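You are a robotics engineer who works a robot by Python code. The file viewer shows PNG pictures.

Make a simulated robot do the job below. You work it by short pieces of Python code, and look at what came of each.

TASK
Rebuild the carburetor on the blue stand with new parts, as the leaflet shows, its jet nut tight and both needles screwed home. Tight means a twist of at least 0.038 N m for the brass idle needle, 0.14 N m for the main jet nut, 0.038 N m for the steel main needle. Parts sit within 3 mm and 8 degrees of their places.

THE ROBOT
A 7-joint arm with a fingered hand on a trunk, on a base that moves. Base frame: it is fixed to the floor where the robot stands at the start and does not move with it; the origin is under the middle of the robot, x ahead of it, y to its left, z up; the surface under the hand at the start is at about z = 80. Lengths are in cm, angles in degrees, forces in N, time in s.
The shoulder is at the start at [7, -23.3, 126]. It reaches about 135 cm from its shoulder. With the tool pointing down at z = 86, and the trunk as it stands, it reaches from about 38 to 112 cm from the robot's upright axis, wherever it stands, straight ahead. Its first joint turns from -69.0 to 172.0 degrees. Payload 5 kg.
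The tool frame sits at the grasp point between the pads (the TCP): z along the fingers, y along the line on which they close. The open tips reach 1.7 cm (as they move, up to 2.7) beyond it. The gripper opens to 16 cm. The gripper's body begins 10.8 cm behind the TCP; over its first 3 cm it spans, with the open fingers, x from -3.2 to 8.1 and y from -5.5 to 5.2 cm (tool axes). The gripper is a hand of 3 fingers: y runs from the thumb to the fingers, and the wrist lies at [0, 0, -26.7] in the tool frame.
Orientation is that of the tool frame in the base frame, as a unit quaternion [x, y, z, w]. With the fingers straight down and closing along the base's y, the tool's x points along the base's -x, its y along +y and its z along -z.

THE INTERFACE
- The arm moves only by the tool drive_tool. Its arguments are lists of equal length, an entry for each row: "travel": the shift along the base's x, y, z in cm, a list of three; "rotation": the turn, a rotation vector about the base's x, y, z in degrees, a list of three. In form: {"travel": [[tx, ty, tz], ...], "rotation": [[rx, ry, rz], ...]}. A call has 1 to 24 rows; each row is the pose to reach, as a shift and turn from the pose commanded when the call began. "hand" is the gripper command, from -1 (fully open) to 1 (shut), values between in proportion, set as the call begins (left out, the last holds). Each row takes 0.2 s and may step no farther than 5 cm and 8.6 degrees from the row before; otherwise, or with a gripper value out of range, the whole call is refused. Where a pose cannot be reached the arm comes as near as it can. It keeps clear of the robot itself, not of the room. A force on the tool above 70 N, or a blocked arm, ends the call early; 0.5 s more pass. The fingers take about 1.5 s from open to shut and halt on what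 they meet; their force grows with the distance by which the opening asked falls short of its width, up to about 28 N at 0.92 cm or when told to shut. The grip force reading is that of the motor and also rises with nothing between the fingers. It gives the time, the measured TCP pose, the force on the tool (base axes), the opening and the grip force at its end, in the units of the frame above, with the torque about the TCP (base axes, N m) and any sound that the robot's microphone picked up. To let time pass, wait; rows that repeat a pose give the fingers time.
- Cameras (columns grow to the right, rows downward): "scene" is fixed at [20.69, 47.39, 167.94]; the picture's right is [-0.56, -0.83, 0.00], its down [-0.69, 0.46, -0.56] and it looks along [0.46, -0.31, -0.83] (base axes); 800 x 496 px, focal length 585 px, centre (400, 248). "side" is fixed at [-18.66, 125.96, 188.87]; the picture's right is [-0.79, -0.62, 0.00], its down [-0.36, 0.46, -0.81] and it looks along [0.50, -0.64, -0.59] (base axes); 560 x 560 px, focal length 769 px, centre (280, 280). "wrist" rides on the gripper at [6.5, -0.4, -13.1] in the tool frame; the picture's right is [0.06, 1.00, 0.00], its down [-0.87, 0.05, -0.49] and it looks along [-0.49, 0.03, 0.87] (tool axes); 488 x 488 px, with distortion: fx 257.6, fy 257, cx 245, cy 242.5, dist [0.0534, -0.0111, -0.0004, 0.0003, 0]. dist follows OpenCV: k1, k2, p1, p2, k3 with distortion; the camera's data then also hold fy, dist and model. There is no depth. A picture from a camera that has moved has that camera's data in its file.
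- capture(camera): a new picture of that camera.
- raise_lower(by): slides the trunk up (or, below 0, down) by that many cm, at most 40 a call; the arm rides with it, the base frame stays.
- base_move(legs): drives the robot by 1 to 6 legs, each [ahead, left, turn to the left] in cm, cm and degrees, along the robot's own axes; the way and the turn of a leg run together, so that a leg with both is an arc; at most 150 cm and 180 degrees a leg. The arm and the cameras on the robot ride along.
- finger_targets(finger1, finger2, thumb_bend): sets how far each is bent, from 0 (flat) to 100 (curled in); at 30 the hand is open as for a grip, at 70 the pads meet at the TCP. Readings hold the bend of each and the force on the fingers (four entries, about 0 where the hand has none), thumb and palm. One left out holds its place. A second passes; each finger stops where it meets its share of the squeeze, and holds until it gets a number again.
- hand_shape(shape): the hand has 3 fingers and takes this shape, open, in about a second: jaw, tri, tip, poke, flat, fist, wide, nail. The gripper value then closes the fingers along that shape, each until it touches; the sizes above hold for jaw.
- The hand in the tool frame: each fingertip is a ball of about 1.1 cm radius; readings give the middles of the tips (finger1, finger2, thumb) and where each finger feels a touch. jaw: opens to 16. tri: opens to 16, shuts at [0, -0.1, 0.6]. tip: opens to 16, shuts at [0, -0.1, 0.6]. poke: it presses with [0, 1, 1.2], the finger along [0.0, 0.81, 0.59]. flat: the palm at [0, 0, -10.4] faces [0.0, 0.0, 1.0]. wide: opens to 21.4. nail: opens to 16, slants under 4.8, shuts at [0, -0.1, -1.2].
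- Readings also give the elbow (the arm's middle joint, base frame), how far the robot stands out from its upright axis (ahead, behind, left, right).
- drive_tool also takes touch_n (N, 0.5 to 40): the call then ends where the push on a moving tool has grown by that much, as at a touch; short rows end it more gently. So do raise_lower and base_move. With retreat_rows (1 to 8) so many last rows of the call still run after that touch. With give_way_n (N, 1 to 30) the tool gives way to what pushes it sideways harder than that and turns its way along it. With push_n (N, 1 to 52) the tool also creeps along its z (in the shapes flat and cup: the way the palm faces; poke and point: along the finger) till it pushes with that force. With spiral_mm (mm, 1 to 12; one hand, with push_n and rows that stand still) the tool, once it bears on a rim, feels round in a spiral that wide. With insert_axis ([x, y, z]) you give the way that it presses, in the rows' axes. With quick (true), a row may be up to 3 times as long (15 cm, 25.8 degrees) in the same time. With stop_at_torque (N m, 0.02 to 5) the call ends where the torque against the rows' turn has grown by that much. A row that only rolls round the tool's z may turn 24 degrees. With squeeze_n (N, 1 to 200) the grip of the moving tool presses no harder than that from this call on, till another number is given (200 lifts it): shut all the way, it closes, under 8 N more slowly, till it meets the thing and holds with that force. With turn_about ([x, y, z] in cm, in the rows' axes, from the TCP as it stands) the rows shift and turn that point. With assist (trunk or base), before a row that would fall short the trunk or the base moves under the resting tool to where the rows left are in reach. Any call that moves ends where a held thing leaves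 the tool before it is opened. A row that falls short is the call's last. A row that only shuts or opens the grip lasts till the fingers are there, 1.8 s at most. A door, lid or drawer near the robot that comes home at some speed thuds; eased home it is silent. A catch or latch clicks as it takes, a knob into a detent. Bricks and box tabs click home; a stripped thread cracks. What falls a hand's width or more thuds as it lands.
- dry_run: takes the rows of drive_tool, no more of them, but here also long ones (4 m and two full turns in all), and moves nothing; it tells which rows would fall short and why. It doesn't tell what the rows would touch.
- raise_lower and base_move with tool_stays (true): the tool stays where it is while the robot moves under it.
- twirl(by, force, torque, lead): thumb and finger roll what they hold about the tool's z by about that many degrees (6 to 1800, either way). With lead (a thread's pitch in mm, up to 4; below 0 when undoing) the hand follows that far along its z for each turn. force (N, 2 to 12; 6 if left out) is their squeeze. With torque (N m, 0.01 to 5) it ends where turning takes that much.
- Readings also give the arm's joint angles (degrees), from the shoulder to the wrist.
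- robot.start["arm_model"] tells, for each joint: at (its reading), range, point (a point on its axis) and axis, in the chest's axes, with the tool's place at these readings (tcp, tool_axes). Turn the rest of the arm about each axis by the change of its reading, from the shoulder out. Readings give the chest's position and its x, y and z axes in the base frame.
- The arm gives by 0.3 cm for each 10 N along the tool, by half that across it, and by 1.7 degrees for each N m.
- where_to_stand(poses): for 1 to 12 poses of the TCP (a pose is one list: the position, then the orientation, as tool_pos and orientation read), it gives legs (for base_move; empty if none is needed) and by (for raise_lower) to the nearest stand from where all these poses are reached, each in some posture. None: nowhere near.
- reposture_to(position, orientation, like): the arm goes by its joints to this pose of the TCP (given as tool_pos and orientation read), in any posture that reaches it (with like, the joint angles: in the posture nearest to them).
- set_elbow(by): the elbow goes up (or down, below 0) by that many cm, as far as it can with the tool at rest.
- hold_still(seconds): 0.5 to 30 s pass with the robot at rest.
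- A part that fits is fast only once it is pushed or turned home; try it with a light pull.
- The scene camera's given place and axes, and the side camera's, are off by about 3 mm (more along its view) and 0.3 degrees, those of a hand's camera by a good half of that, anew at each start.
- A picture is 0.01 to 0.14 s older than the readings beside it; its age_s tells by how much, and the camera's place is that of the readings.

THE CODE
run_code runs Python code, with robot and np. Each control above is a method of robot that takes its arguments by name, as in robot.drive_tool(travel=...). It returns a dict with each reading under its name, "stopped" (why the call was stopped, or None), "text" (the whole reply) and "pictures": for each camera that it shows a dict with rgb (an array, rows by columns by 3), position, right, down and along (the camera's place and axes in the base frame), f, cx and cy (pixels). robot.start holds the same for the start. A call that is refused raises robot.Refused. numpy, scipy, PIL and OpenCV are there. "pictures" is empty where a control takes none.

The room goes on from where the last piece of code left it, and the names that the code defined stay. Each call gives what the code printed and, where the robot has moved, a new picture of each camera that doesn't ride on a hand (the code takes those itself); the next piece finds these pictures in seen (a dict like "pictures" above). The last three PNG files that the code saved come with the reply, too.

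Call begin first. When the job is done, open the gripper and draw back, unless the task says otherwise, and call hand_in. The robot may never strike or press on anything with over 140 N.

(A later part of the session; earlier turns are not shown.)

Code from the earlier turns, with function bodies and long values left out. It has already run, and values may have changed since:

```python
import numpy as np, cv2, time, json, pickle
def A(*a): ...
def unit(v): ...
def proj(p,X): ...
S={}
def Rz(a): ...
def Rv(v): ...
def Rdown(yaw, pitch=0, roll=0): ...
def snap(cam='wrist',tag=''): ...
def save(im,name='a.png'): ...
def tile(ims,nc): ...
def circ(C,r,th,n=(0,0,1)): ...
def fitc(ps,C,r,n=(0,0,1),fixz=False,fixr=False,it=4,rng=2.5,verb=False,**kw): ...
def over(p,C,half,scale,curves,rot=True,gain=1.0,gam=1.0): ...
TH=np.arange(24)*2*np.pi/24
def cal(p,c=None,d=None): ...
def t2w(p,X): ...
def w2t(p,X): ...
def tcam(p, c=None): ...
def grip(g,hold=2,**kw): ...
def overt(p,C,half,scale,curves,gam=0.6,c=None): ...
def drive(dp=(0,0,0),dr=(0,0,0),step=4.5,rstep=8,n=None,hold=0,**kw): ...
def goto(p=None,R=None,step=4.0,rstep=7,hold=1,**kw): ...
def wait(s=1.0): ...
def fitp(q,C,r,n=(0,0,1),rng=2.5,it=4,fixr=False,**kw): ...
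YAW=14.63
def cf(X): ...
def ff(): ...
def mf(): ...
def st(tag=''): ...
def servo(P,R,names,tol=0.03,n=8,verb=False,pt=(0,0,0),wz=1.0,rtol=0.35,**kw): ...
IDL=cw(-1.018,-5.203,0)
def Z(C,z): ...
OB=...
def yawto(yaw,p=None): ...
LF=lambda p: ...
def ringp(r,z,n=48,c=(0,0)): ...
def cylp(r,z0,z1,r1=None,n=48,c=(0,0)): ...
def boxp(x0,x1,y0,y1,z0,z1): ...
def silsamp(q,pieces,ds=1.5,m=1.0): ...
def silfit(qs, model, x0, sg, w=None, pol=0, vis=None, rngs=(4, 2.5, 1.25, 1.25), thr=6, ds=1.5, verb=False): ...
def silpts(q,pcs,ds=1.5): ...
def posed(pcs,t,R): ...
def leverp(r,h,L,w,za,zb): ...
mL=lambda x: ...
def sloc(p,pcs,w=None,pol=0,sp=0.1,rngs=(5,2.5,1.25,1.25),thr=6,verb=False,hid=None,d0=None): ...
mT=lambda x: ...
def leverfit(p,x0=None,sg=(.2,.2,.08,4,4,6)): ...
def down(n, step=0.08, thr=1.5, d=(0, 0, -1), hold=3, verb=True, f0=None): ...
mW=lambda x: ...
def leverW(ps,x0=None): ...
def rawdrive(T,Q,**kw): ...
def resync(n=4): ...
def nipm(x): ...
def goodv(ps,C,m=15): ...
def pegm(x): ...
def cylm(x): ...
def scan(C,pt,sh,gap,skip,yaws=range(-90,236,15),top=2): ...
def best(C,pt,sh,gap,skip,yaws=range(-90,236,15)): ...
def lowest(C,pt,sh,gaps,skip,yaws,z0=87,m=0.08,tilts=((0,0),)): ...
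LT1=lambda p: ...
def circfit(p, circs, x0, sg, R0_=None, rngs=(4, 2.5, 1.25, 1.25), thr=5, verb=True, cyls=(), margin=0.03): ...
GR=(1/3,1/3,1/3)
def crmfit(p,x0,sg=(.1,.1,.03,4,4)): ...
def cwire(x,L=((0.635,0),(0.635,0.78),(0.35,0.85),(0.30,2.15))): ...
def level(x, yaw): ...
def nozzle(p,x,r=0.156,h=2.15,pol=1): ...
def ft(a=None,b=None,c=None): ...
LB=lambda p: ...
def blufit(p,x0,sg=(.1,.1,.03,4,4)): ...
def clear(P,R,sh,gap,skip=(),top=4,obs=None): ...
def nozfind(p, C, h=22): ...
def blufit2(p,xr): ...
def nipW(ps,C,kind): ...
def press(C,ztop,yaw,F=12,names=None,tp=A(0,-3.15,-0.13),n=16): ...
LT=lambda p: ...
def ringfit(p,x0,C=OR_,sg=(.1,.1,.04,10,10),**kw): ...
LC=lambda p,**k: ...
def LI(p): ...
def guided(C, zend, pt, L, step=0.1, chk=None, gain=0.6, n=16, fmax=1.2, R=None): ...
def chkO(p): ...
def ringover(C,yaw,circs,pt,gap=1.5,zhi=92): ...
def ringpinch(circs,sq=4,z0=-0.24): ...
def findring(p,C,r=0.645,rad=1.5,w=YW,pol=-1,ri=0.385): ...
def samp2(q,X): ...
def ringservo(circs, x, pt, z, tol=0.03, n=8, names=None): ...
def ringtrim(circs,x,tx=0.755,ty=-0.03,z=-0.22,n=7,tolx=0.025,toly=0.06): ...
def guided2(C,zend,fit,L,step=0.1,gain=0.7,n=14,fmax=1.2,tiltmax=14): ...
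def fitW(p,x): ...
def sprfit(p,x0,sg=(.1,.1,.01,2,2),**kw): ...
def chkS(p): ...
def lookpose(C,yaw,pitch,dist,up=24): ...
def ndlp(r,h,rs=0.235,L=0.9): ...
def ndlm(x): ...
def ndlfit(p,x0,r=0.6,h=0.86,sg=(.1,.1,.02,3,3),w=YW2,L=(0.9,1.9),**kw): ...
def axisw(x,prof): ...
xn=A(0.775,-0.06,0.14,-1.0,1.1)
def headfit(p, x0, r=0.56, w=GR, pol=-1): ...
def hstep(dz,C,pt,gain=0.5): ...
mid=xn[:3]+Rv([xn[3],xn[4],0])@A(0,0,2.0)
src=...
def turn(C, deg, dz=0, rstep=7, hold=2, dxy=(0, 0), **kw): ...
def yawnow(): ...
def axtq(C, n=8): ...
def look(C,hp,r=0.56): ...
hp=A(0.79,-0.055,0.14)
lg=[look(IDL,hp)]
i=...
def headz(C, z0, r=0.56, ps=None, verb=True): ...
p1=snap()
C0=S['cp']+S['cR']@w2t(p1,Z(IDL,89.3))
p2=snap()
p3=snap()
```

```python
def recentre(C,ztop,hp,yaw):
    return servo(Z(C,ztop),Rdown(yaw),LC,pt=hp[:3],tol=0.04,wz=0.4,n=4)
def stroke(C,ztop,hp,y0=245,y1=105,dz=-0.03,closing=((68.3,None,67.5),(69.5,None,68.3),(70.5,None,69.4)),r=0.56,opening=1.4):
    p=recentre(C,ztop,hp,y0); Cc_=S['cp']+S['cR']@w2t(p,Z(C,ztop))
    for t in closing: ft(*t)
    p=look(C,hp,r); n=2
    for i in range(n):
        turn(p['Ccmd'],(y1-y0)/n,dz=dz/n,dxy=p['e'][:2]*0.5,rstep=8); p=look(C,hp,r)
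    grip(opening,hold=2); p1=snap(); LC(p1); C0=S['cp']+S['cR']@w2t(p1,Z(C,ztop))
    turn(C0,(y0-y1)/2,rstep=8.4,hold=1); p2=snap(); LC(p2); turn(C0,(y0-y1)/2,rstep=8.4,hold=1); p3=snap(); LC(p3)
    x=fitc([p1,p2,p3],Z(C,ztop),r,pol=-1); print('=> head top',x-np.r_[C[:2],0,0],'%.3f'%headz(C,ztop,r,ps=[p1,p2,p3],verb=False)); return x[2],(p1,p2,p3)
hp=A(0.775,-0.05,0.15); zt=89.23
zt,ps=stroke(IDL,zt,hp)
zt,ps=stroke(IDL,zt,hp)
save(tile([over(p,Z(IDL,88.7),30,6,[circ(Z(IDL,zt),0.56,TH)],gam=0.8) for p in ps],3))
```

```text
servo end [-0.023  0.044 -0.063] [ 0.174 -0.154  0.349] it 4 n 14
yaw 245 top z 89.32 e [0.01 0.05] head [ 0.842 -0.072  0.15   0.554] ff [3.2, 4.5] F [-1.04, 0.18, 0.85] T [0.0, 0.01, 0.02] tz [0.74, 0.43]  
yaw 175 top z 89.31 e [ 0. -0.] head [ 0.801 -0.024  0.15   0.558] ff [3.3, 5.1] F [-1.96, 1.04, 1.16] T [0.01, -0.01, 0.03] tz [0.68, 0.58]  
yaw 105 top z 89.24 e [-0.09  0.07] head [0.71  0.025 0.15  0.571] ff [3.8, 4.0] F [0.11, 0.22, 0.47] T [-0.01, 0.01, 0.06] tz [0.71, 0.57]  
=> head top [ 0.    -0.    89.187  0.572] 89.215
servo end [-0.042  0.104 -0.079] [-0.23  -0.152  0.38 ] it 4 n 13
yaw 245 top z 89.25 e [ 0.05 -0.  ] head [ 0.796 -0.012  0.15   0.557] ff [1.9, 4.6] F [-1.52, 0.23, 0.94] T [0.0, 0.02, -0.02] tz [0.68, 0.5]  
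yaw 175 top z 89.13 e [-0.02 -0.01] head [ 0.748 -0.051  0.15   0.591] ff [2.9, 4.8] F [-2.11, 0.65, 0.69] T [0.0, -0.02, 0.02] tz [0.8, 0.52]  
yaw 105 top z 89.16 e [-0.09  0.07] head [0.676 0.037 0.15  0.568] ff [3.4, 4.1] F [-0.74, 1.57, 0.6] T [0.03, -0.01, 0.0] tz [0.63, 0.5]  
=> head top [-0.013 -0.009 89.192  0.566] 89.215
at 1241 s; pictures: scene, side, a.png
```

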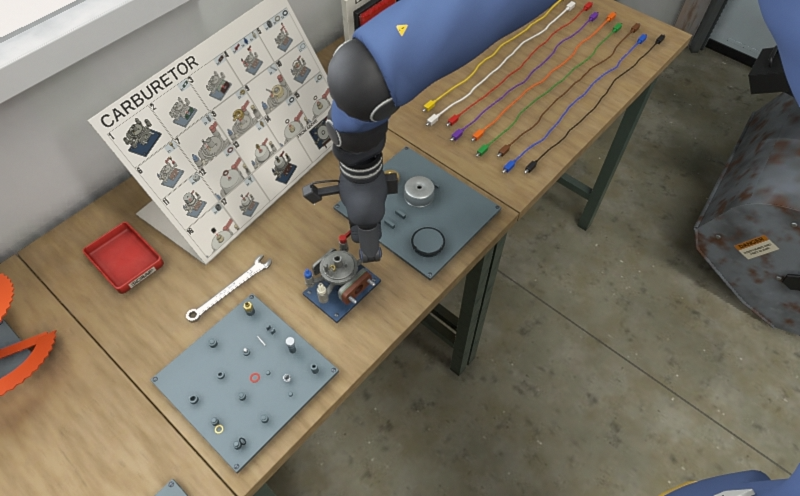

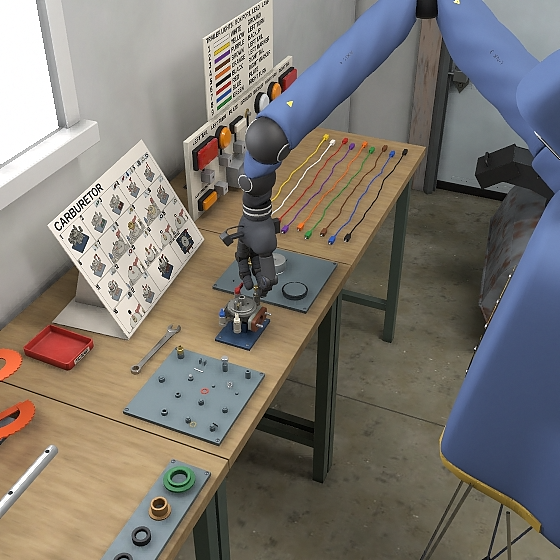

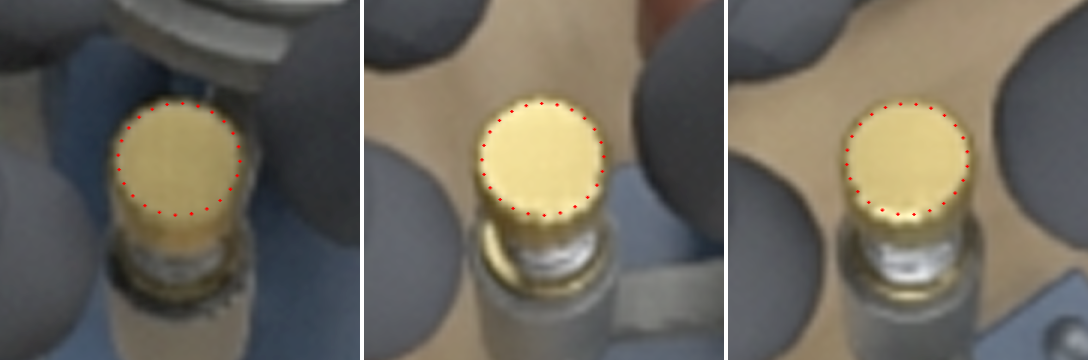

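```python
p=recentre(IDL,89.2,hp,200); print('free',axtq(IDL,12))
for t in((68.3,None,67.5),(69.5,None,68.3),(70.5,None,69.4)): ft(*t)
lg=[look(IDL,hp)]; print('held',axtq(IDL,12))
for i in range(5):
    p=lg[-1]; turn(p['Ccmd'],-5,rstep=2.5); lg.append(look(IDL,hp))
print('turned',axtq(IDL,12))
def knurl(p,c,z=0.14,r0=0.50,r1=0.62):
    q=tcam(p); th=np.radians(np.arange(-100,101,1.0)); rr=np.linspace(r0-0.12,r1+0.15,40)
    X=A(c[0],c[1],z)+np.stack([np.outer(rr,np.cos(th)),np.outer(rr,np.sin(th)),np.zeros((40,len(th)))],-1); uv=proj(q,X.reshape(-1,3)).reshape(40,-1,2).astype(np.float32)
    return cv2.resize(cv2.remap(p['rgb'],uv[...,0],uv[...,1],cv2.INTER_CUBIC),None,fx=5,fy=2.5,interpolation=cv2.INTER_CUBIC)
save(tile([knurl(p,headfit(p,hp)[0]) for p in lg],1))
```

```text
servo end [-0.003  0.038  0.013] [-0.083  0.275  0.061] it 3 n 14
free (0.012, array([ 0.09,  0.03, -0.06]))
yaw 200 top z 89.24 e [-0.01 -0.04] head [ 0.76  -0.01   0.15   0.569] ff [2.8, 3.1] F [0.28, -0.6, 0.82] T [0.03, -0.02, 0.02] tz [0.74, 0.61]  
held (-0.009, array([-0.52,  0.74,  1.59]))
yaw 195 top z 89.16 e [-0.02 -0.03] head [ 0.718 -0.016  0.15   0.565] ff [3.1, 3.0] F [-1.17, 0.14, 0.07] T [0.0, 0.02, 0.01] tz [0.72, 0.48]  
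yaw 190 top z 89.16 e [-0.03 -0.02] head [ 0.717 -0.02   0.15   0.567] ff [3.0, 3.8] F [-1.06, -0.14, 0.0] T [-0.02, -0.01, 0.0] tz [0.73, 0.48]  
yaw 185 top z 89.13 e [-0.04 -0.06] head [0.689 0.004 0.15  0.569] ff [2.5, 3.7] F [-1.63, 0.1, 0.88] T [0.05, -0.03, -0.01] tz [0.59, 0.59]  
yaw 180 top z 89.19 e [-0.03 -0.03] head [ 0.77  -0.023  0.15   0.592] ff [2.5, 3.6] F [-0.04, 0.92, 0.68] T [-0.01, 0.01, 0.04] tz [0.69, 0.64]  
yaw 175 top z 89.21 e [-0.06 -0.04] head [0.712 0.013 0.15  0.565] ff [2.5, 3.8] F [0.17, 0.91, 0.68] T [0.0, 0.01, 0.02] tz [0.7, 0.6]  
turned (0.016, array([-0.72,  1.23,  0.75]))
at 1271 s; pictures: scene, side, a.png
```

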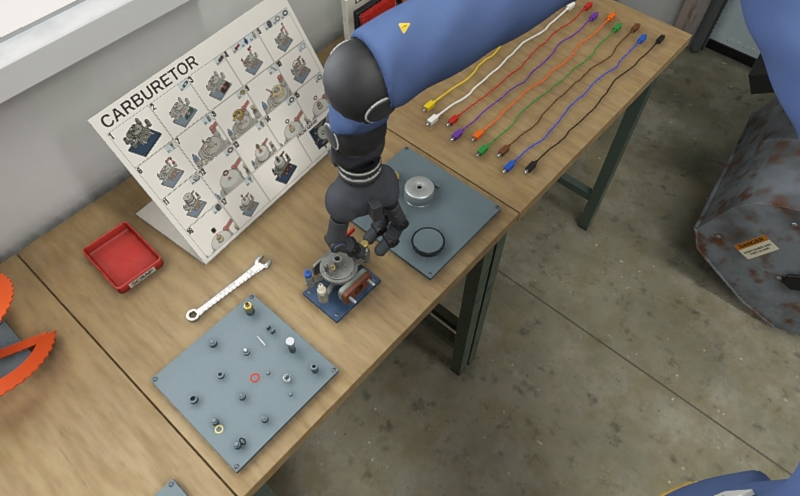

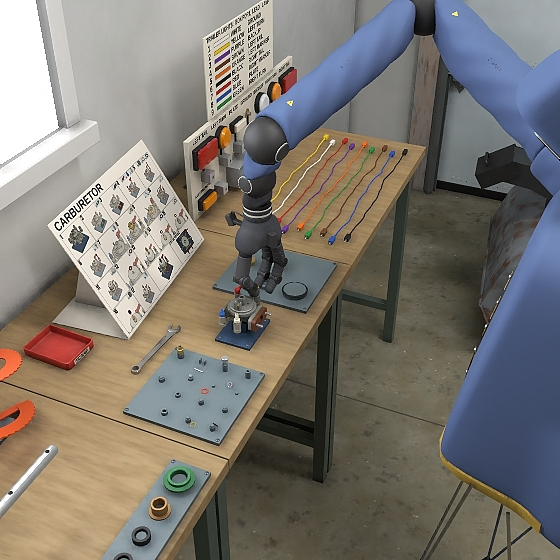

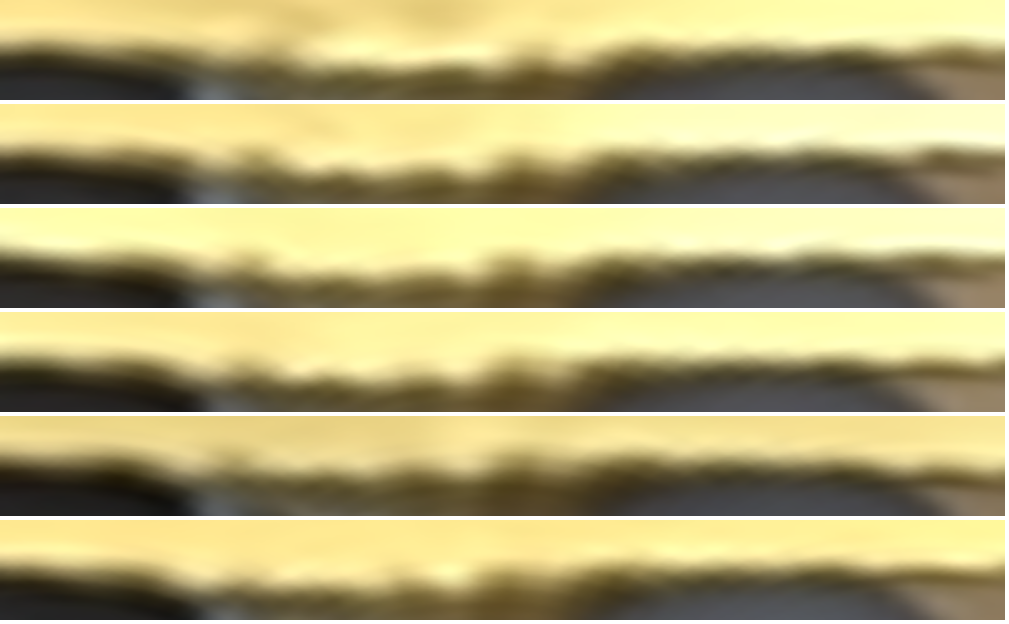

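```python
p=lg[-1]; turn(p['Ccmd'],-70,rstep=8); look(IDL,hp); grip(1.4,hold=2); p1=snap(); LC(p1); C0=S['cp']+S['cR']@w2t(p1,Z(IDL,zt)); turn(C0,70,rstep=8.4); turn(C0,70,rstep=8.4)
HZ=[]
for i in range(4):
    zt,ps=stroke(IDL,zt,hp,245,100,dz=-0.02); HZ.append(zt)
print(HZ)
save(tile([over(p,Z(IDL,88.7),30,6,[circ(Z(IDL,zt),0.56,TH)],gam=0.8) for p in ps],3))
```

```text
yaw 105 top z 89.17 e [-0.07  0.03] head [0.736 0.016 0.15  0.572] ff [3.2, 2.9] F [1.12, -0.96, 0.64] T [-0.02, -0.01, 0.02] tz [0.78, 0.61]  
servo end [ 0.034 -0.004  0.029] [-0.207 -0.049  0.053] it 1 n 13
yaw 245 top z 89.21 e [ 0.05 -0.01] head [ 0.802 -0.011  0.15   0.559] ff [2.8, 3.3] F [-0.56, 0.13, 0.58] T [-0.01, 0.01, 0.04] tz [0.61, 0.63]  
yaw 172 top z 89.18 e [-0.05 -0.05] head [0.731 0.033 0.15  0.562] ff [3.5, 5.5] F [-1.23, 2.08, 0.14] T [0.01, 0.01, 0.03] tz [0.76, 0.52]  
yaw 100 top z 89.13 e [-0.09  0.07] head [0.712 0.04  0.15  0.572] ff [3.6, 5.3] F [1.35, 0.2, 0.42] T [-0.01, 0.0, 0.03] tz [0.71, 0.42]  
=> head top [-0.005  0.005 89.131  0.569] 89.149
servo end [ 0.003 -0.012  0.021] [-0.057  0.026 -0.107] it 2 n 13
yaw 245 top z 89.13 e [ 0.02 -0.01] head [ 0.769 -0.028  0.15   0.563] ff [2.4, 3.0] F [0.16, -0.41, 0.46] T [0.04, -0.03, 0.02] tz [0.68, 0.58]  
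yaw 172 top z 89.10 e [ 0.02 -0.02] head [ 0.784 -0.03   0.15   0.572] ff [2.7, 3.0] F [0.22, 0.23, 1.02] T [0.02, -0.03, 0.0] tz [0.79, 0.54]  
yaw 100 top z 89.13 e [-0.06  0.07] head [0.721 0.013 0.15  0.574] ff [4.4, 4.6] F [0.63, -0.3, 1.06] T [-0.01, -0.01, -0.01] tz [0.66, 0.56]  
=> head top [-0.008 -0.011 89.105  0.57 ] 89.128
servo end [ 0.036  0.004 -0.041] [ 0.011 -0.101  0.109] it 0 n 12
yaw 245 top z 89.19 e [ 0.06 -0.  ] head [ 0.814 -0.002  0.15   0.561] ff [2.7, 2.8] F [0.23, 0.14, 0.51] T [0.04, 0.01, 0.02] tz [0.73, 0.65]  
yaw 172 top z 89.19 e [ 0.01 -0.03] head [ 0.827 -0.001  0.15   0.568] ff [3.4, 2.9] F [0.78, -0.44, 1.4] T [-0.01, 0.0, 0.03] tz [0.84, 0.59]  
yaw 100 top z 89.09 e [-0.05  0.06] head [ 0.736 -0.005  0.15   0.574] ff [4.0, 2.7] F [-0.93, -1.36, 1.77] T [-0.03, -0.02, -0.02] tz [0.72, 0.58]  
=> head top [-0.002 -0.002 89.091  0.571] 89.115
servo end [-0.024  0.003  0.006] [ 0.161  0.142 -0.074] it 1 n 13
yaw 245 top z 89.13 e [0.02 0.01] head [ 0.816 -0.039  0.15   0.561] ff [2.1, 2.9] F [-0.43, 0.15, -0.12] T [0.03, 0.0, -0.01] tz [0.65, 0.62]  
yaw 172 top z 89.07 e [-0.03 -0.04] head [ 0.773 -0.011  0.15   0.592] ff [2.8, 2.6] F [-0.46, -0.33, 0.8] T [0.0, -0.03, 0.02] tz [0.67, 0.69]  
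yaw 100 top z 89.07 e [-0.08  0.06] head [0.721 0.019 0.15  0.575] ff [2.7, 2.4] F [-0.23, -0.01, -0.07] T [0.02, -0.05, 0.03] tz [0.8, 0.67]  
=> head top [-0.001 -0.008 89.039  0.575] 89.069
[np.float64(89.13050390336096), np.float64(89.10535129854406), np.float64(89.09087255758818), np.float64(89.03852018109778)]
at 1336 s; pictures: scene, side, a.png
```

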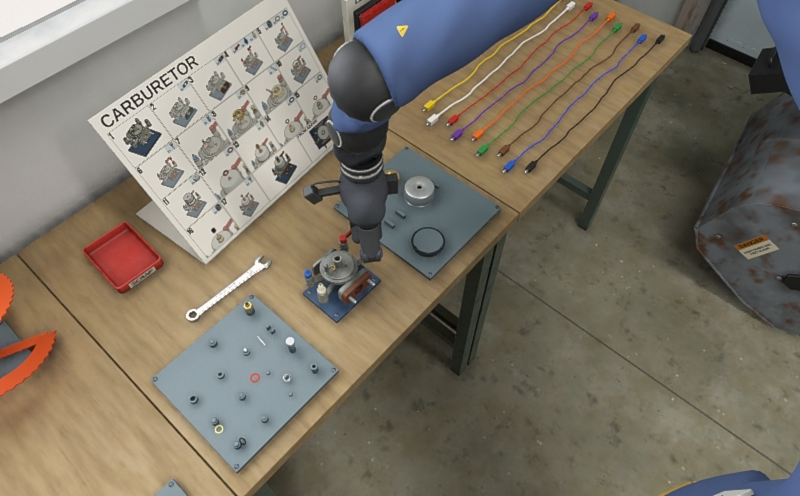

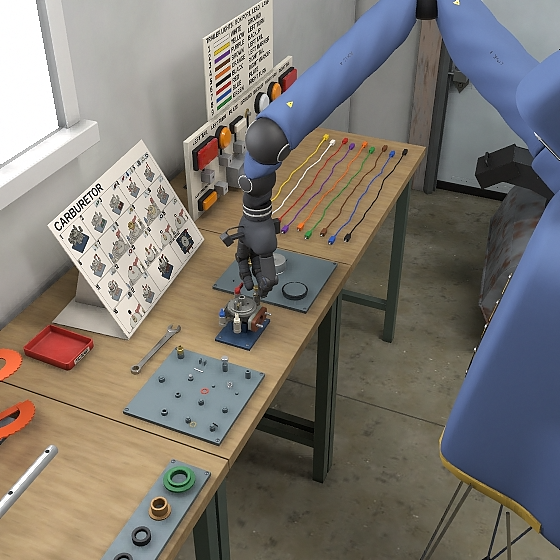

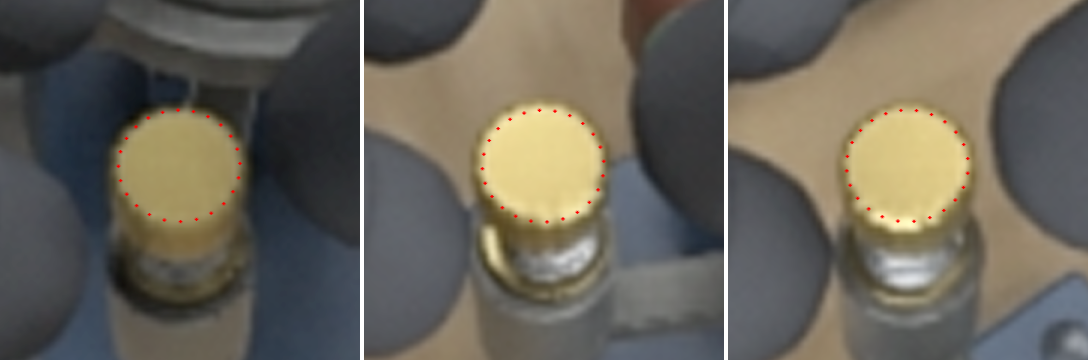

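```python
for i in range(4):
    zt,ps=stroke(IDL,zt,hp,245,100,dz=-0.03); HZ.append(zt)
print(np.round(HZ,3))
save(tile([over(p,Z(IDL,88.7),30,6,[circ(Z(IDL,zt),0.56,TH)],gam=0.8) for p in ps],3))
```

```text
servo end [-0.007 -0.029  0.004] [-0.071 -0.073  0.137] it 2 n 12
yaw 245 top z 89.05 e [ 0.03 -0.05] head [0.791 0.022 0.15  0.587] ff [2.4, 4.7] F [-1.29, 0.71, 0.82] T [0.01, 0.0, 0.0] tz [0.7, 0.48]  
yaw 172 top z 88.97 e [ 0.02 -0.03] head [0.764 0.009 0.15  0.572] ff [2.4, 5.0] F [-2.59, 2.36, 0.28] T [0.0, -0.01, 0.03] tz [0.75, 0.41]  
yaw 100 top z 88.97 e [-0.12  0.08] head [0.665 0.063 0.15  0.581] ff [1.9, 5.2] F [1.88, 2.86, 0.29] T [0.0, 0.0, 0.04] tz [0.71, 0.48]  
=> head top [ 0.005 -0.    89.047  0.571] 89.063
servo end [ 0.001 -0.03   0.035] [-0.073 -0.097  0.018] it 3 n 12
yaw 245 top z 89.10 e [ 0.02 -0.04] head [ 0.75  -0.019  0.15   0.559] ff [2.1, 3.1] F [-1.32, 0.74, 0.81] T [0.04, -0.05, 0.04] tz [0.83, 0.56]  
yaw 172 top z 89.03 e [0.02 0.01] head [ 0.816 -0.065  0.15   0.593] ff [3.1, 4.7] F [-0.31, 1.41, 0.16] T [0.0, -0.01, 0.0] tz [0.73, 0.55]  
yaw 121 top z 88.99 e [-0.06 -0.01] head [0.797 0.006 0.15  0.617] ff [0.0, 0.6] F [-0.1, -0.9, 0.2] T [-0.01, -0.01, 0.01] tz [0.33]  stopped in row 9: the held thing left the tool; the commanded pose is now the measured one
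=> head top [-0.021  0.031 88.921  0.585] 88.978
servo end [0.062 0.008 0.023] [0.482 0.055 0.297] it 4 n 11
yaw 245 top z 88.88 e [ 0.06 -0.  ] head [ 0.743 -0.021  0.15   0.558] ff [0.3, 0.1] F [0.42, -0.13, 0.02] T [0.0, 0.01, 0.01] tz [0.57]  
yaw 172 top z 88.87 e [-0.01  0.03] head [ 0.715 -0.102  0.15   0.597] ff [0.4, 0.8] F [0.21, 0.14, -0.04] T [0.0, 0.02, 0.01] tz [0.67, 0.53]  
yaw 138 top z 88.95 e [ 0.04 -0.01] head [ 0.803 -0.102  0.15   0.603] ff [0.5, 0.5] F [0.8, -0.3, -0.1] T [0.02, 0.04, -0.02] tz [0.72, 0.49]  stopped in row 7: the held thing left the tool; the commanded pose is now the measured one
=> head top [-0.015  0.022 88.893  0.588] 88.925
servo end [0.003 0.018 0.081] [ 0.065 -0.257 -0.236] it 4 n 13
yaw 245 top z 88.87 e [ 0.06 -0.01] head [0.784 0.005 0.15  0.596] ff [2.4, 3.5] F [0.01, 0.08, 0.76] T [0.04, 0.0, 0.03] tz [0.74, 0.63]  
yaw 205 top z 88.86 e [-0.02 -0.01] head [ 0.695 -0.041  0.15   0.565] ff [0.1, 0.0] F [0.6, -0.5, 0.7] T [0.05, -0.01, -0.02] tz []  stopped in row 7: the held thing left the tool; the commanded pose is now the measured one
yaw 132 top z 88.75 e [ 0.02 -0.03] head [ 0.702 -0.077  0.15   0.622] ff [1.9, 1.3] F [0.56, -0.79, -0.1] T [0.0, -0.02, -0.04] tz [0.66, 0.86]  
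=> head top [-0.001  0.029 88.906  0.592] 88.931
[89.131 89.105 89.091 89.039 89.047 88.921 88.893 88.906]
at 1400 s; pictures: scene, side, a.png
```

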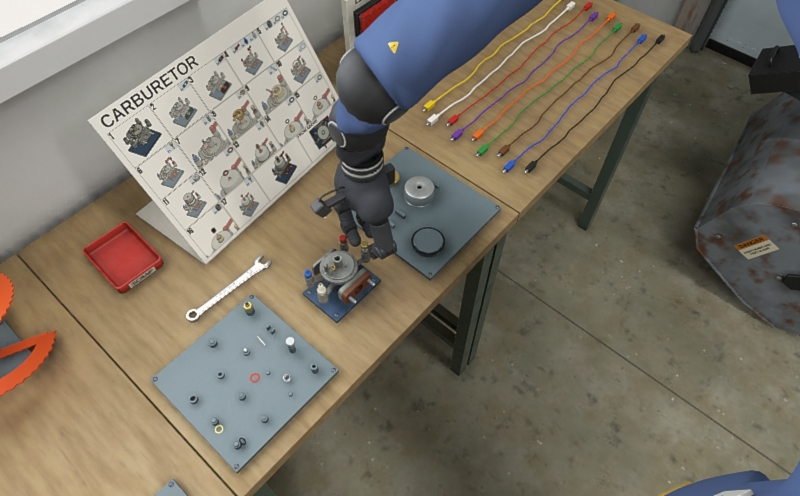

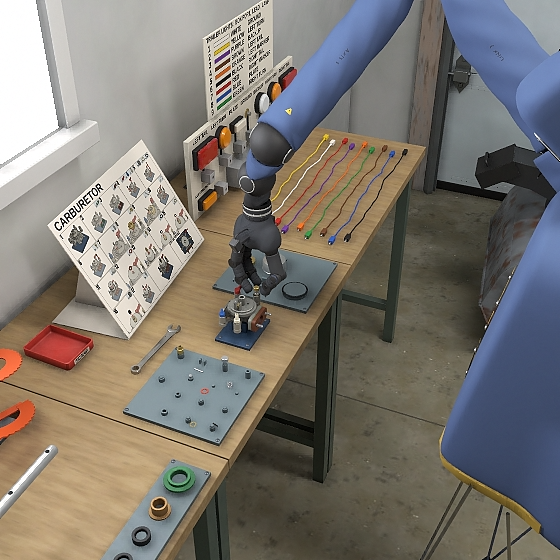

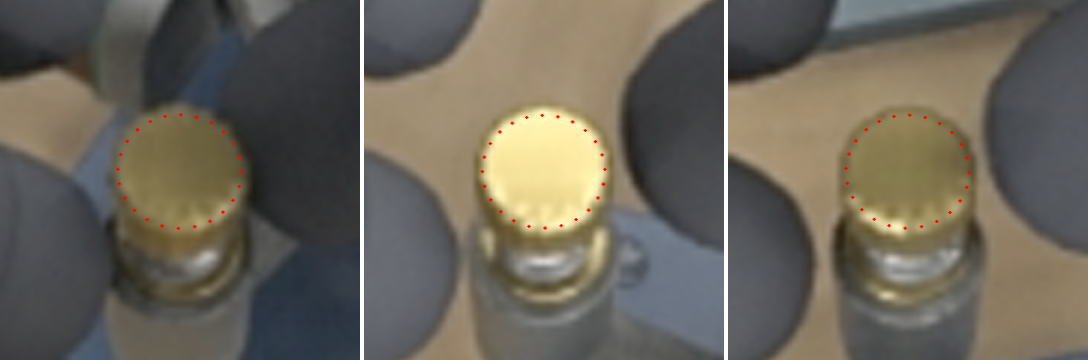

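```python
print(yawnow(),S['r']['joint angles']); p=snap(); LC(p); C0=S['cp']+S['cR']@w2t(p,Z(IDL,89))
drive((0,0,2.5),step=0.6); turn(C0,-60,rstep=8); goto(Z(S['cp'],94),Rdown(200)); resync(); grip(9)
def sideview(C,yaw,pitch,dist,up=26,L=None):
    P,R=lookpose(C,yaw,pitch,dist,up); c=clear(P,R,'tip',9,top=1); print('TCP',cf(P),c)
    if c[0][0]<1.2: print('too close'); return None
    yawto(yaw,Z(P,max(96,P[2]))); goto(Z(P,max(96,P[2])),R); goto(P,R,step=2); p=snap(); (L or LC)(p); goto(Z(P,max(96,P[2])),R); goto(None,Rdown(yaw)); return p
OB['idlN']=('cyl',IDL,0.62,89.05)
ps=[sideview(Z(IDL,88),y,50,14) for y in(YAW+90,YAW+20)]; ps=[p for p in ps if p is not None]
hm=lambda x: posed(ndlp(0.585,0.86)[:1],x,np.eye(3))
xx,inf=silfit([cal(p) for p in ps],hm,Z(IDL,89.0),(.02,.02,.2),verb=True)
save(tile([over(p,Z(IDL,88),(30,40),9,[X],gam=0.8) for p,X in zip(ps,inf['X'])],2))
```

```text
268.54133440055693 [132.2, 5.8, -146.3, 111.1, -30.9, 24.3, -172.3]
TCP [-1.333 -2.259 92.963] [(3.93, 'tube', 2)]
TCP [ 1.641 -3.9   92.963] [(0.71, 'fork', 0)]
too close
silfit [69.023 22.17  88.987] 
  sd [0.007 0.018 0.013] n 48 inl 27 med 0.30
at 1417 s; pictures: scene, side, a.png
```

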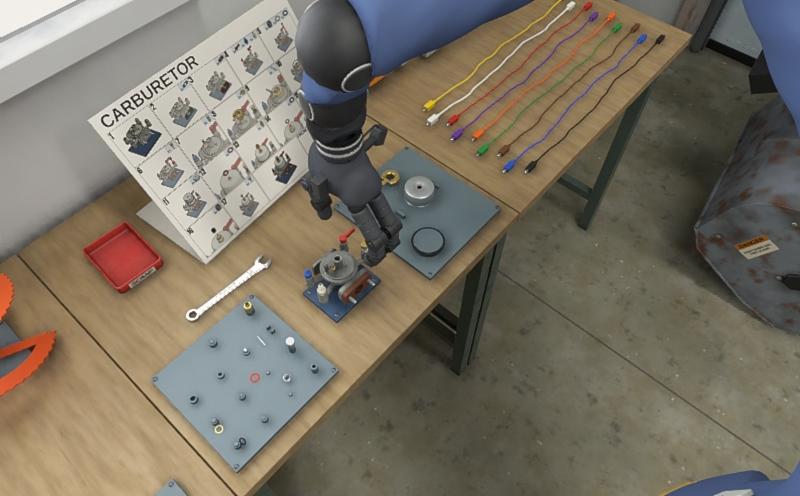

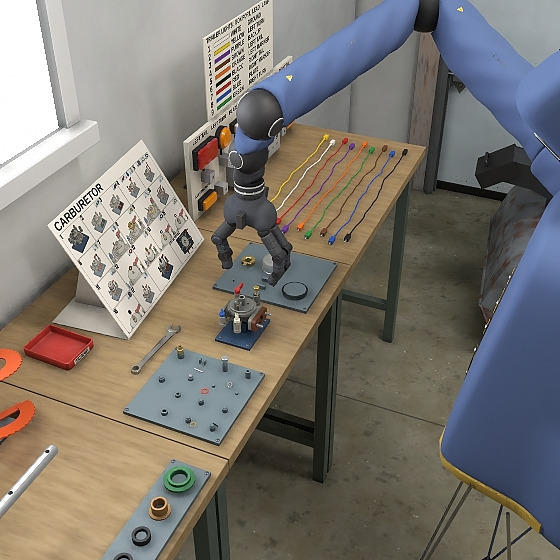

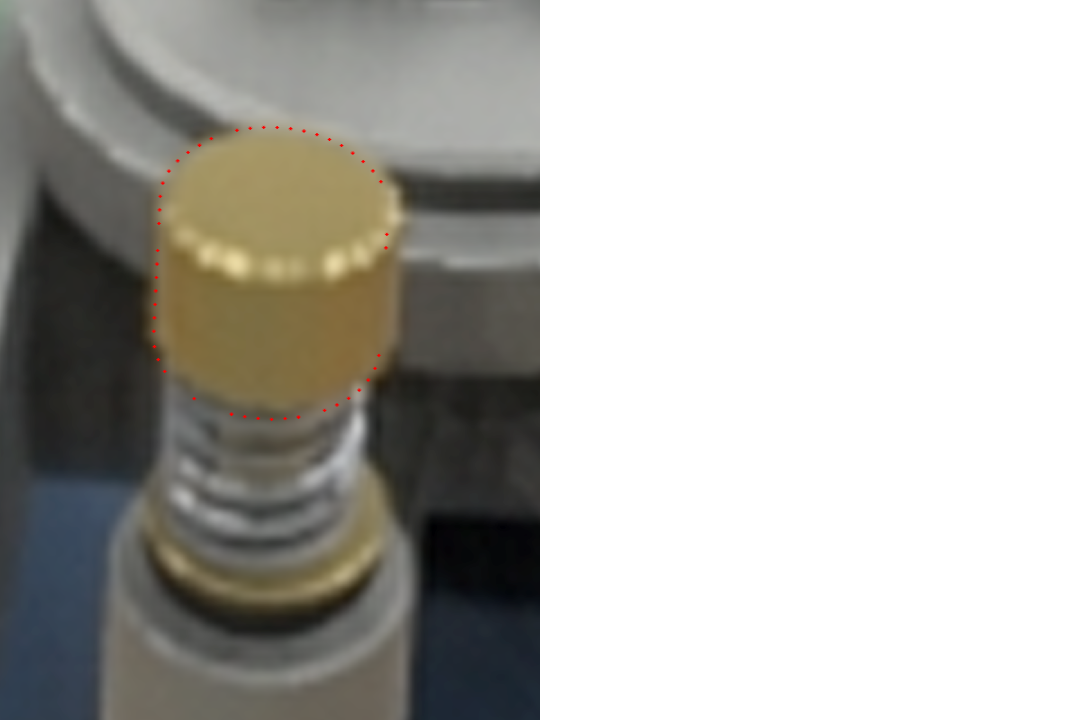

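```python
grip(1.5); zt=88.99; hp=A(0.775,-0.04,0.16); Rg=Rdown(235)
yawto(235,Z(IDL,93)-Rg@hp); goto(Z(IDL,90.8)-Rg@hp,Rg,step=1); p=servo(Z(IDL,90.4),Rg,LC,pt=hp,tol=0.05,wz=0.4,n=3); drive((0,0,-1.3),step=0.4,hold=1)
p=servo(Z(IDL,zt),Rg,LC,pt=hp,tol=0.03,wz=0.4,n=6); print('free',axtq(IDL,16))
grip(0.75,hold=2); r=drive(hand=1.0,hold=5,squeeze_n=12); st('shut'); lg=[look(IDL,hp)]; print('held',axtq(IDL,16)); st()
save(overt(lg[0],A(0.77,0,0.8),45,6,[],gam=0.8))
```

```text
servo end [-0.002  0.036 -0.018] [-0.065  0.011  0.228] it 1 n 14
servo end [-0.006 -0.022  0.048] [ 0.038 -0.171  0.107] it 3 n 12
free (-0.0, array([ 0.02,  0.06, -0.02]))
shut z 89.01 gap 0.73 gf 12.3 ff [4.9, 0.0, 0.0, 0.0, 8.4, 0.0] F [-2.71, 0.81, 0.21] T [-0.02, -0.04, -0.02] tips [[1.57, 1.33, 0.5], [-1.55, 0.62, 0.28], [0.05, -1.36, 0.34]]  {'touch': [[1.1, 0.6, 0.53], None, [0.44, -0.49, 0.36]]}
yaw 235 top z 88.91 e [ 0.09 -0.06] head [0.741 0.066 0.16  0.56 ] ff [4.9, 8.4] F [-2.71, 0.81, 0.21] T [-0.02, -0.04, -0.02] tz [0.53, 0.36]  
held (-0.013, array([-3.67,  1.23, -0.02]))
 z 89.04 gap 0.58 gf 12.0 ff [5.6, 0.0, 0.0, 0.0, 9.5, 0.1] F [-3.98, 1.21, -0.59] T [-0.02, 0.02, 0.02] tips [[1.46, 1.31, 0.62], [-1.55, 0.62, 0.28], [0.05, -1.36, 0.34]]  {'touch': [[1.11, 0.65, 0.62], None, [0.49, -0.5, 0.4]]}
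at 1450 s; pictures: scene, side, a.png
```

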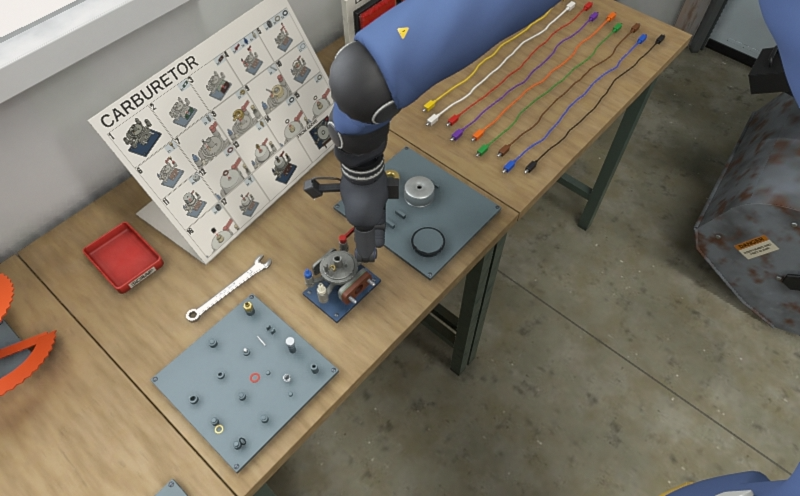

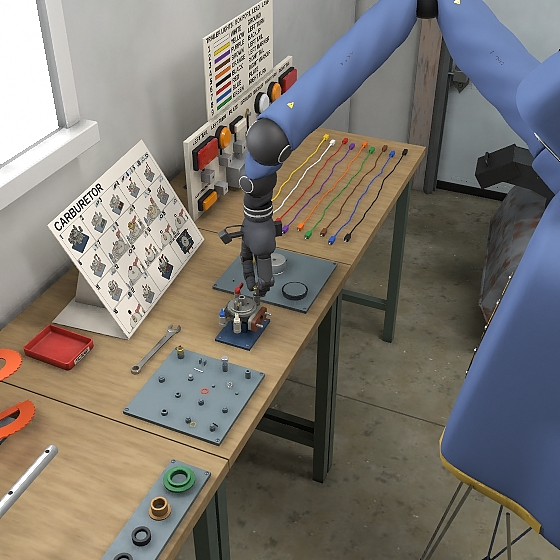

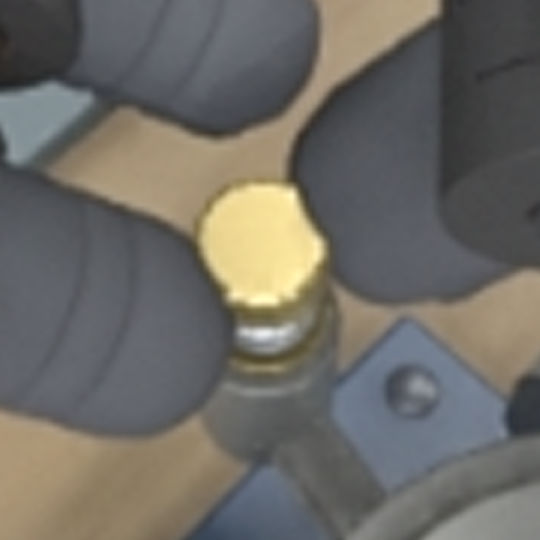

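```python
F=A(mf()); drive(F*A(1,1,0)*0.03+A(0,0,-0.05),hold=3); st('bal')
def centre(C,ztop):
    p=snap(); LC(p); return S['cp']+S['cR']@w2t(p,Z(C,ztop)),p
def axtq2(Ct,n=8):
    # Ct: the screw's axis in the tool frame
    o=[];F=[]
    for i in range(n):
        r=wait(0.5); f=A(r['mean force']); o.append(r['torque'][2]+np.cross(-(S['cR']@Ct)/100,f)[2]); F.append(f)
    return round(float(np.mean(o)),3),np.mean(F,0).round(1)
lg=[]; tot=0
for i in range(8):
    C0,p=centre(IDL,zt); Ct=w2t(p,Z(IDL,zt)); lg.append(p); F=A(mf())
    r=turn(C0,-6,rstep=2,hold=1,dxy=F[:2]*0.012); tot+=6; T1=r['torque'][2]; tq,F=axtq2(Ct,8)
    print(tot,'T now',T1,'mean',tq,F,'ff',[ff()[k] for k in(0,4)],'axis',Ct.round(2),[t for t in S['r'].get('touch',[]) if t],r.get('sound') or '',r['stopped'] or '')
    if tq>0.04 or r['stopped']: break
lg.append(snap())
save(tile([knurl(p,headfit(p,hp)[0],z=0.16) for p in lg],1))
```

```text
bal z 89.02 gap 0.58 gf 11.7 ff [6.8, 0.1, 0.1, 0.0, 8.5, 0.0] F [-1.9, 1.67, 0.29] T [-0.02, -0.02, 0.02] tips [[1.46, 1.31, 0.62], [-1.55, 0.62, 0.28], [0.05, -1.36, 0.34]]  {'touch': [[1.14, 0.56, 0.64], None, [0.48, -0.49, 0.34]]}
6 T now 0.0 mean 0.028 [1.5 0.5 0.9] ff [5.7, 4.1] axis [0.79 0.09 0.09] [[0.96, 0.68, 0.61], [0.62, -0.55, 0.56]]  
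12 T now 0.02 mean 0.026 [0.3 0.7 1.1] ff [5.2, 4.9] axis [0.81 0.14 0.12] [[1.04, 0.67, 0.6], [0.53, -0.51, 0.56]]  
18 T now 0.02 mean 0.016 [-0.9  0.8  0.8] ff [4.3, 5.6] axis [0.75 0.12 0.13] [[1.07, 0.59, 0.54], [0.4, -0.57, 0.53]]  
24 T now -0.01 mean -0.008 [-0.9  0.7  0.8] ff [3.6, 5.1] axis [0.81 0.06 0.1 ] [[1.11, 0.55, 0.66], [0.41, -0.37, 0.54]]  
30 T now 0.04 mean 0.02 [-1.1  0.7 -0. ] ff [4.3, 5.5] axis [0.8  0.09 0.1 ] [[1.12, 0.6, 0.65], [0.56, -0.54, 0.41]]  
36 T now 0.03 mean 0.036 [-0.6  0.1  1.1] ff [5.1, 5.5] axis [0.83 0.08 0.03] [[1.01, 0.71, 0.64], [0.61, -0.45, 0.51]]  
42 T now -0.02 mean 0.034 [-0.5  0.2  0.7] ff [4.5, 5.2] axis [0.82 0.09 0.04] [[1.12, 0.64, 0.64], [0.45, -0.52, 0.48]]  
48 T now 0.03 mean 0.005 [-1.4 -0.8  0.3] ff [5.1, 4.9] axis [0.86 0.07 0.03] [[1.16, 0.59, 0.61], [0.45, -0.51, 0.48]]
at 1499 s; pictures: scene, side, a.png
```

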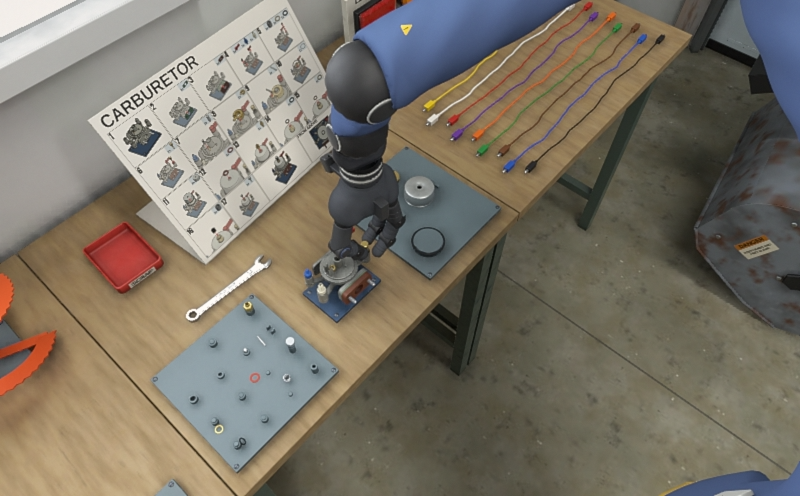

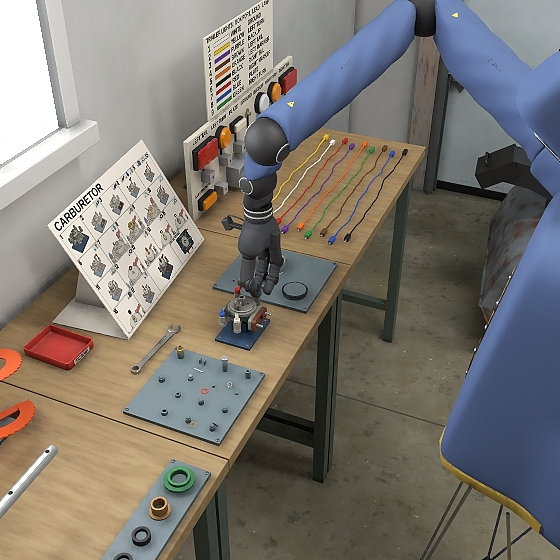

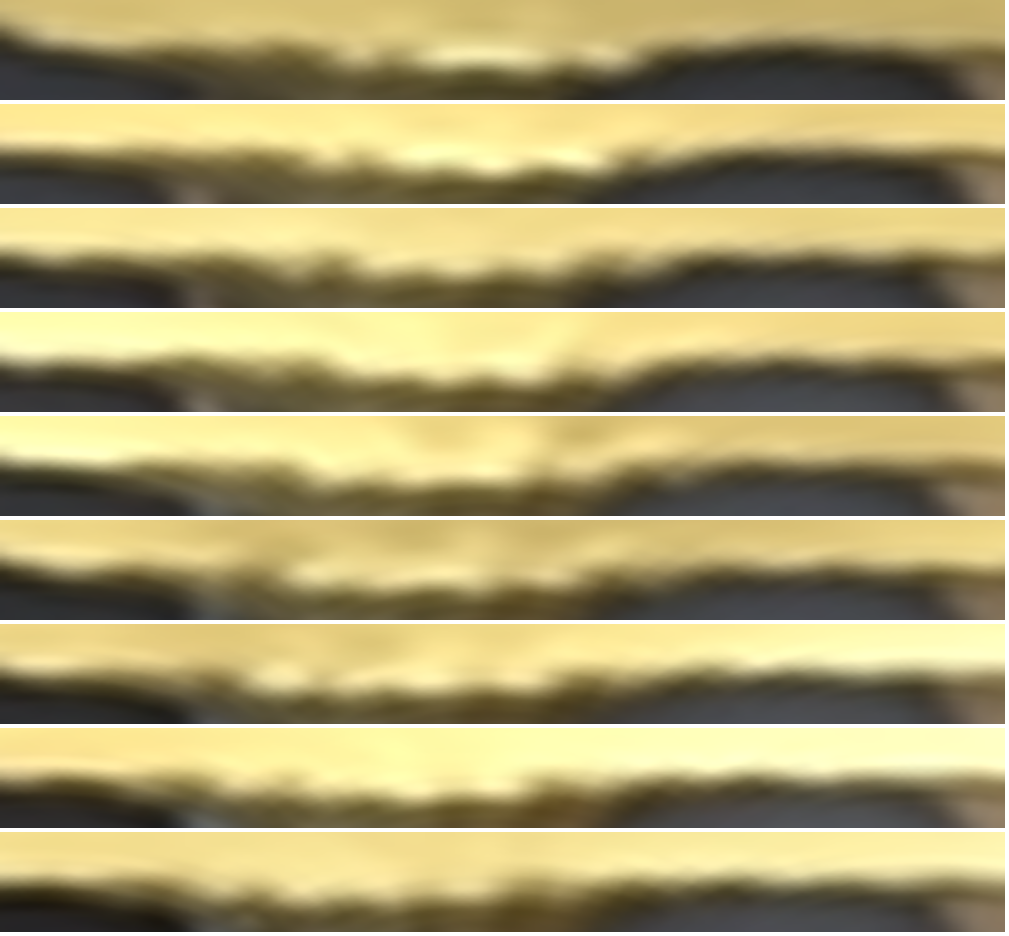

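```python
grip(1.5,hold=3); p=snap(); LC(p); C0=S['cp']+S['cR']@w2t(p,Z(IDL,zt)); turn(C0,235-yawnow(),rstep=8)
hp=A(0.78,0.0,0.10); Rg=Rdown(235)
p=servo(Z(IDL,zt),Rg,LC,pt=hp,tol=0.03,wz=0.5,n=6); pk0=p
grip(0.75,hold=2); r=drive(hand=1.0,hold=5,squeeze_n=22); st('shut')
for i in range(2):
    F=A(mf()); drive(F*A(1,1,1)*0.02,hold=3); st('bal')
lg=[]; tot=0
for i in range(6):
    C0,p=centre(IDL,zt); Ct=w2t(p,Z(IDL,zt)); lg.append(p); F=A(mf())
    r=turn(C0,-4,rstep=2,hold=1,dxy=F[:2]*0.01); tot+=4; T1=r['torque'][2]; tq,F=axtq2(Ct,10)
    print(tot,'T now',T1,'mean',tq,F,'ff',[ff()[k] for k in(0,1,4)],'axis',Ct.round(2),[t for t in S['r'].get('touch',[]) if t],r.get('sound') or '',r['stopped'] or '')
    if tq>0.052 or r['stopped']: break
lg.append(snap())
save(tile([knurl(p,headfit(p,hp)[0],z=0.10) for p in lg],1)); save(tile([overt(p,A(0.77,0,0.6),30,7,[],gam=0.8) for p in(lg[0],lg[-1])],2),'b.png')
```

```text
servo end [-0.001 -0.005 -0.051] [-0.108  0.275  0.099] it 2 n 13
shut z 89.03 gap 0.71 gf 21.7 ff [11.0, 0.0, 0.0, 0.0, 16.6, 0.0] F [-3.58, 2.25, 0.27] T [0.02, 0.01, 0.02] tips [[1.51, 1.33, 0.49], [-1.55, 0.23, 0.1], [-0.07, -1.21, 0.25]]  {'touch': [[1.1, 0.71, 0.52], None, [0.4, -0.42, 0.35]]}
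bal z 89.02 gap 0.67 gf 21.6 ff [12.5, 0.0, 0.0, 0.0, 16.4, 0.0] F [-2.1, 1.99, 0.81] T [-0.02, -0.02, -0.05] tips [[1.51, 1.33, 0.49], [-1.55, 0.23, 0.1], [-0.06, -1.13, 0.28]]  {'touch': [[1.02, 0.71, 0.53], None, [0.32, -0.43, 0.25]]}
bal z 89.02 gap 0.67 gf 22.0 ff [12.7, 0.0, 0.0, 0.0, 16.3, 0.0] F [-2.43, 2.28, 0.69] T [0.01, -0.02, -0.01] tips [[1.51, 1.33, 0.49], [-1.55, 0.23, 0.1], [-0.06, -1.13, 0.28]]  {'touch': [[1.14, 0.68, 0.41], None, [0.34, -0.38, 0.27]]}
4 T now 0.0 mean 0.01 [-2.3 -1.5  1.4] ff [14.7, 0.1, 18.7] axis [0.84 0.18 0.11] [[1.08, 0.77, 0.56], [0.4, -0.34, 0.27]]  
8 T now 0.08 mean 0.066 [-1.5  0.8  1.2] ff [16.9, 0.0, 20.2] axis [0.8  0.25 0.1 ] [[1.07, 0.84, 0.6], [0.39, -0.29, 0.32]]
at 1524 s; pictures: scene, side, a.png, b.png
```

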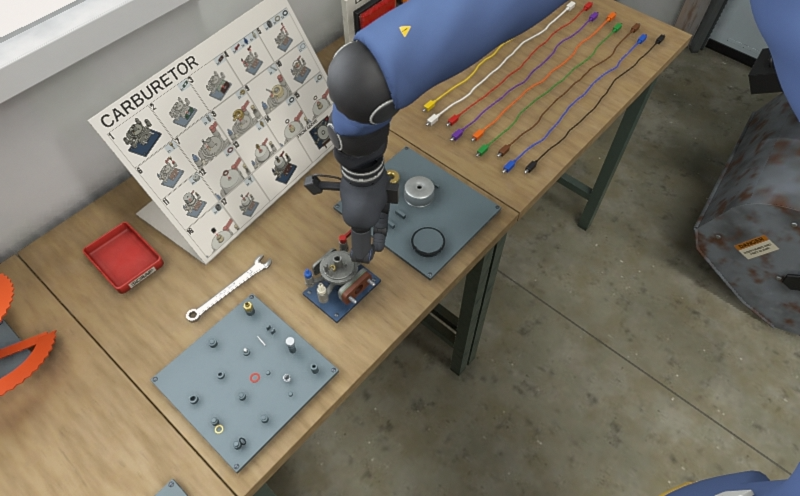

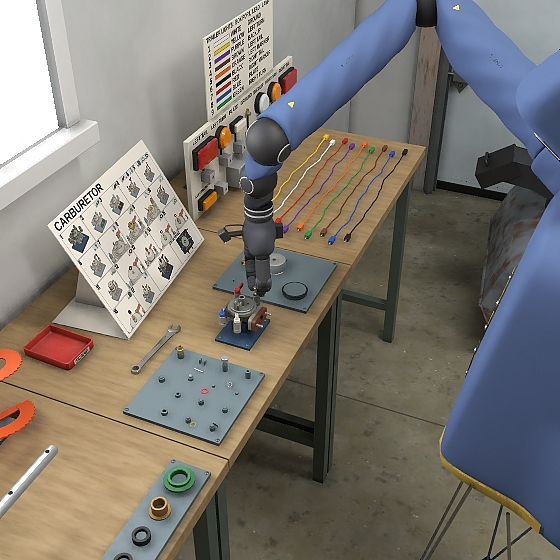

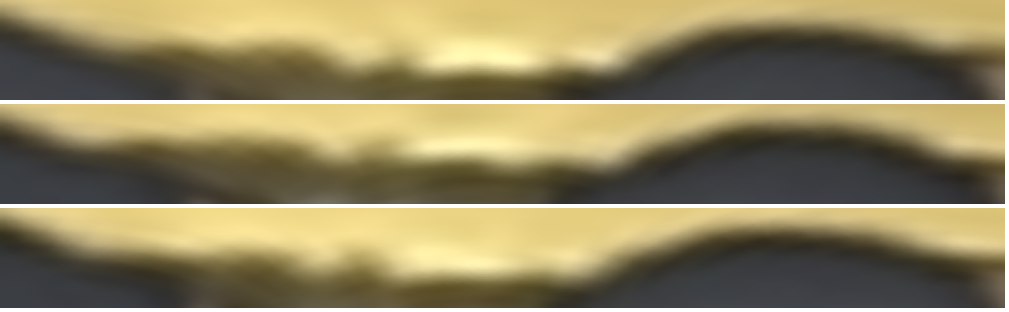

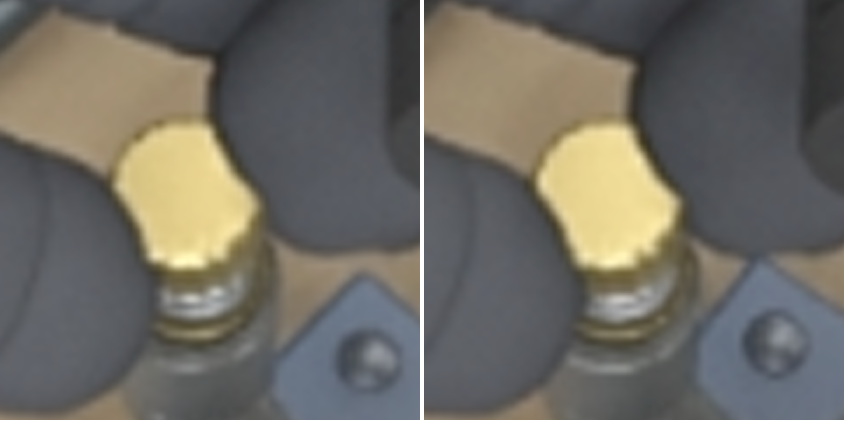

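```python
print(axtq2(Ct,16),ff())
grip(1.5,hold=4); st('open'); print('free',axtq2(Ct,10)); p=snap(); LC(p)
drive((0,0,3),step=0.6,hold=1); p2=snap(); LC(p2)
save(tile([over(q,Z(IDL,88.3),34,7,[circ(Z(IDL,88.99),0.56,TH)],gam=0.8) for q in(p,p2)],2))
```

```text
(0.069, array([-1.1,  0.8,  1. ])) [17.1, 0.0, 0.1, 0.1, 19.9, 0.1]
open z 89.11 gap 1.45 gf 0.1 ff [0.0, 0.0, 0.0, 0.0, 0.1, 0.0] F [-0.51, 0.04, 0.67] T [0.0, 0.01, -0.01] tips [[1.42, 1.82, 0.65], [-1.42, 1.76, 0.67], [0.06, -1.85, 0.44]]  
free (-0.005, array([-0. ,  0.1, -0.1]))
at 1541 s; pictures: scene, side, a.png
```

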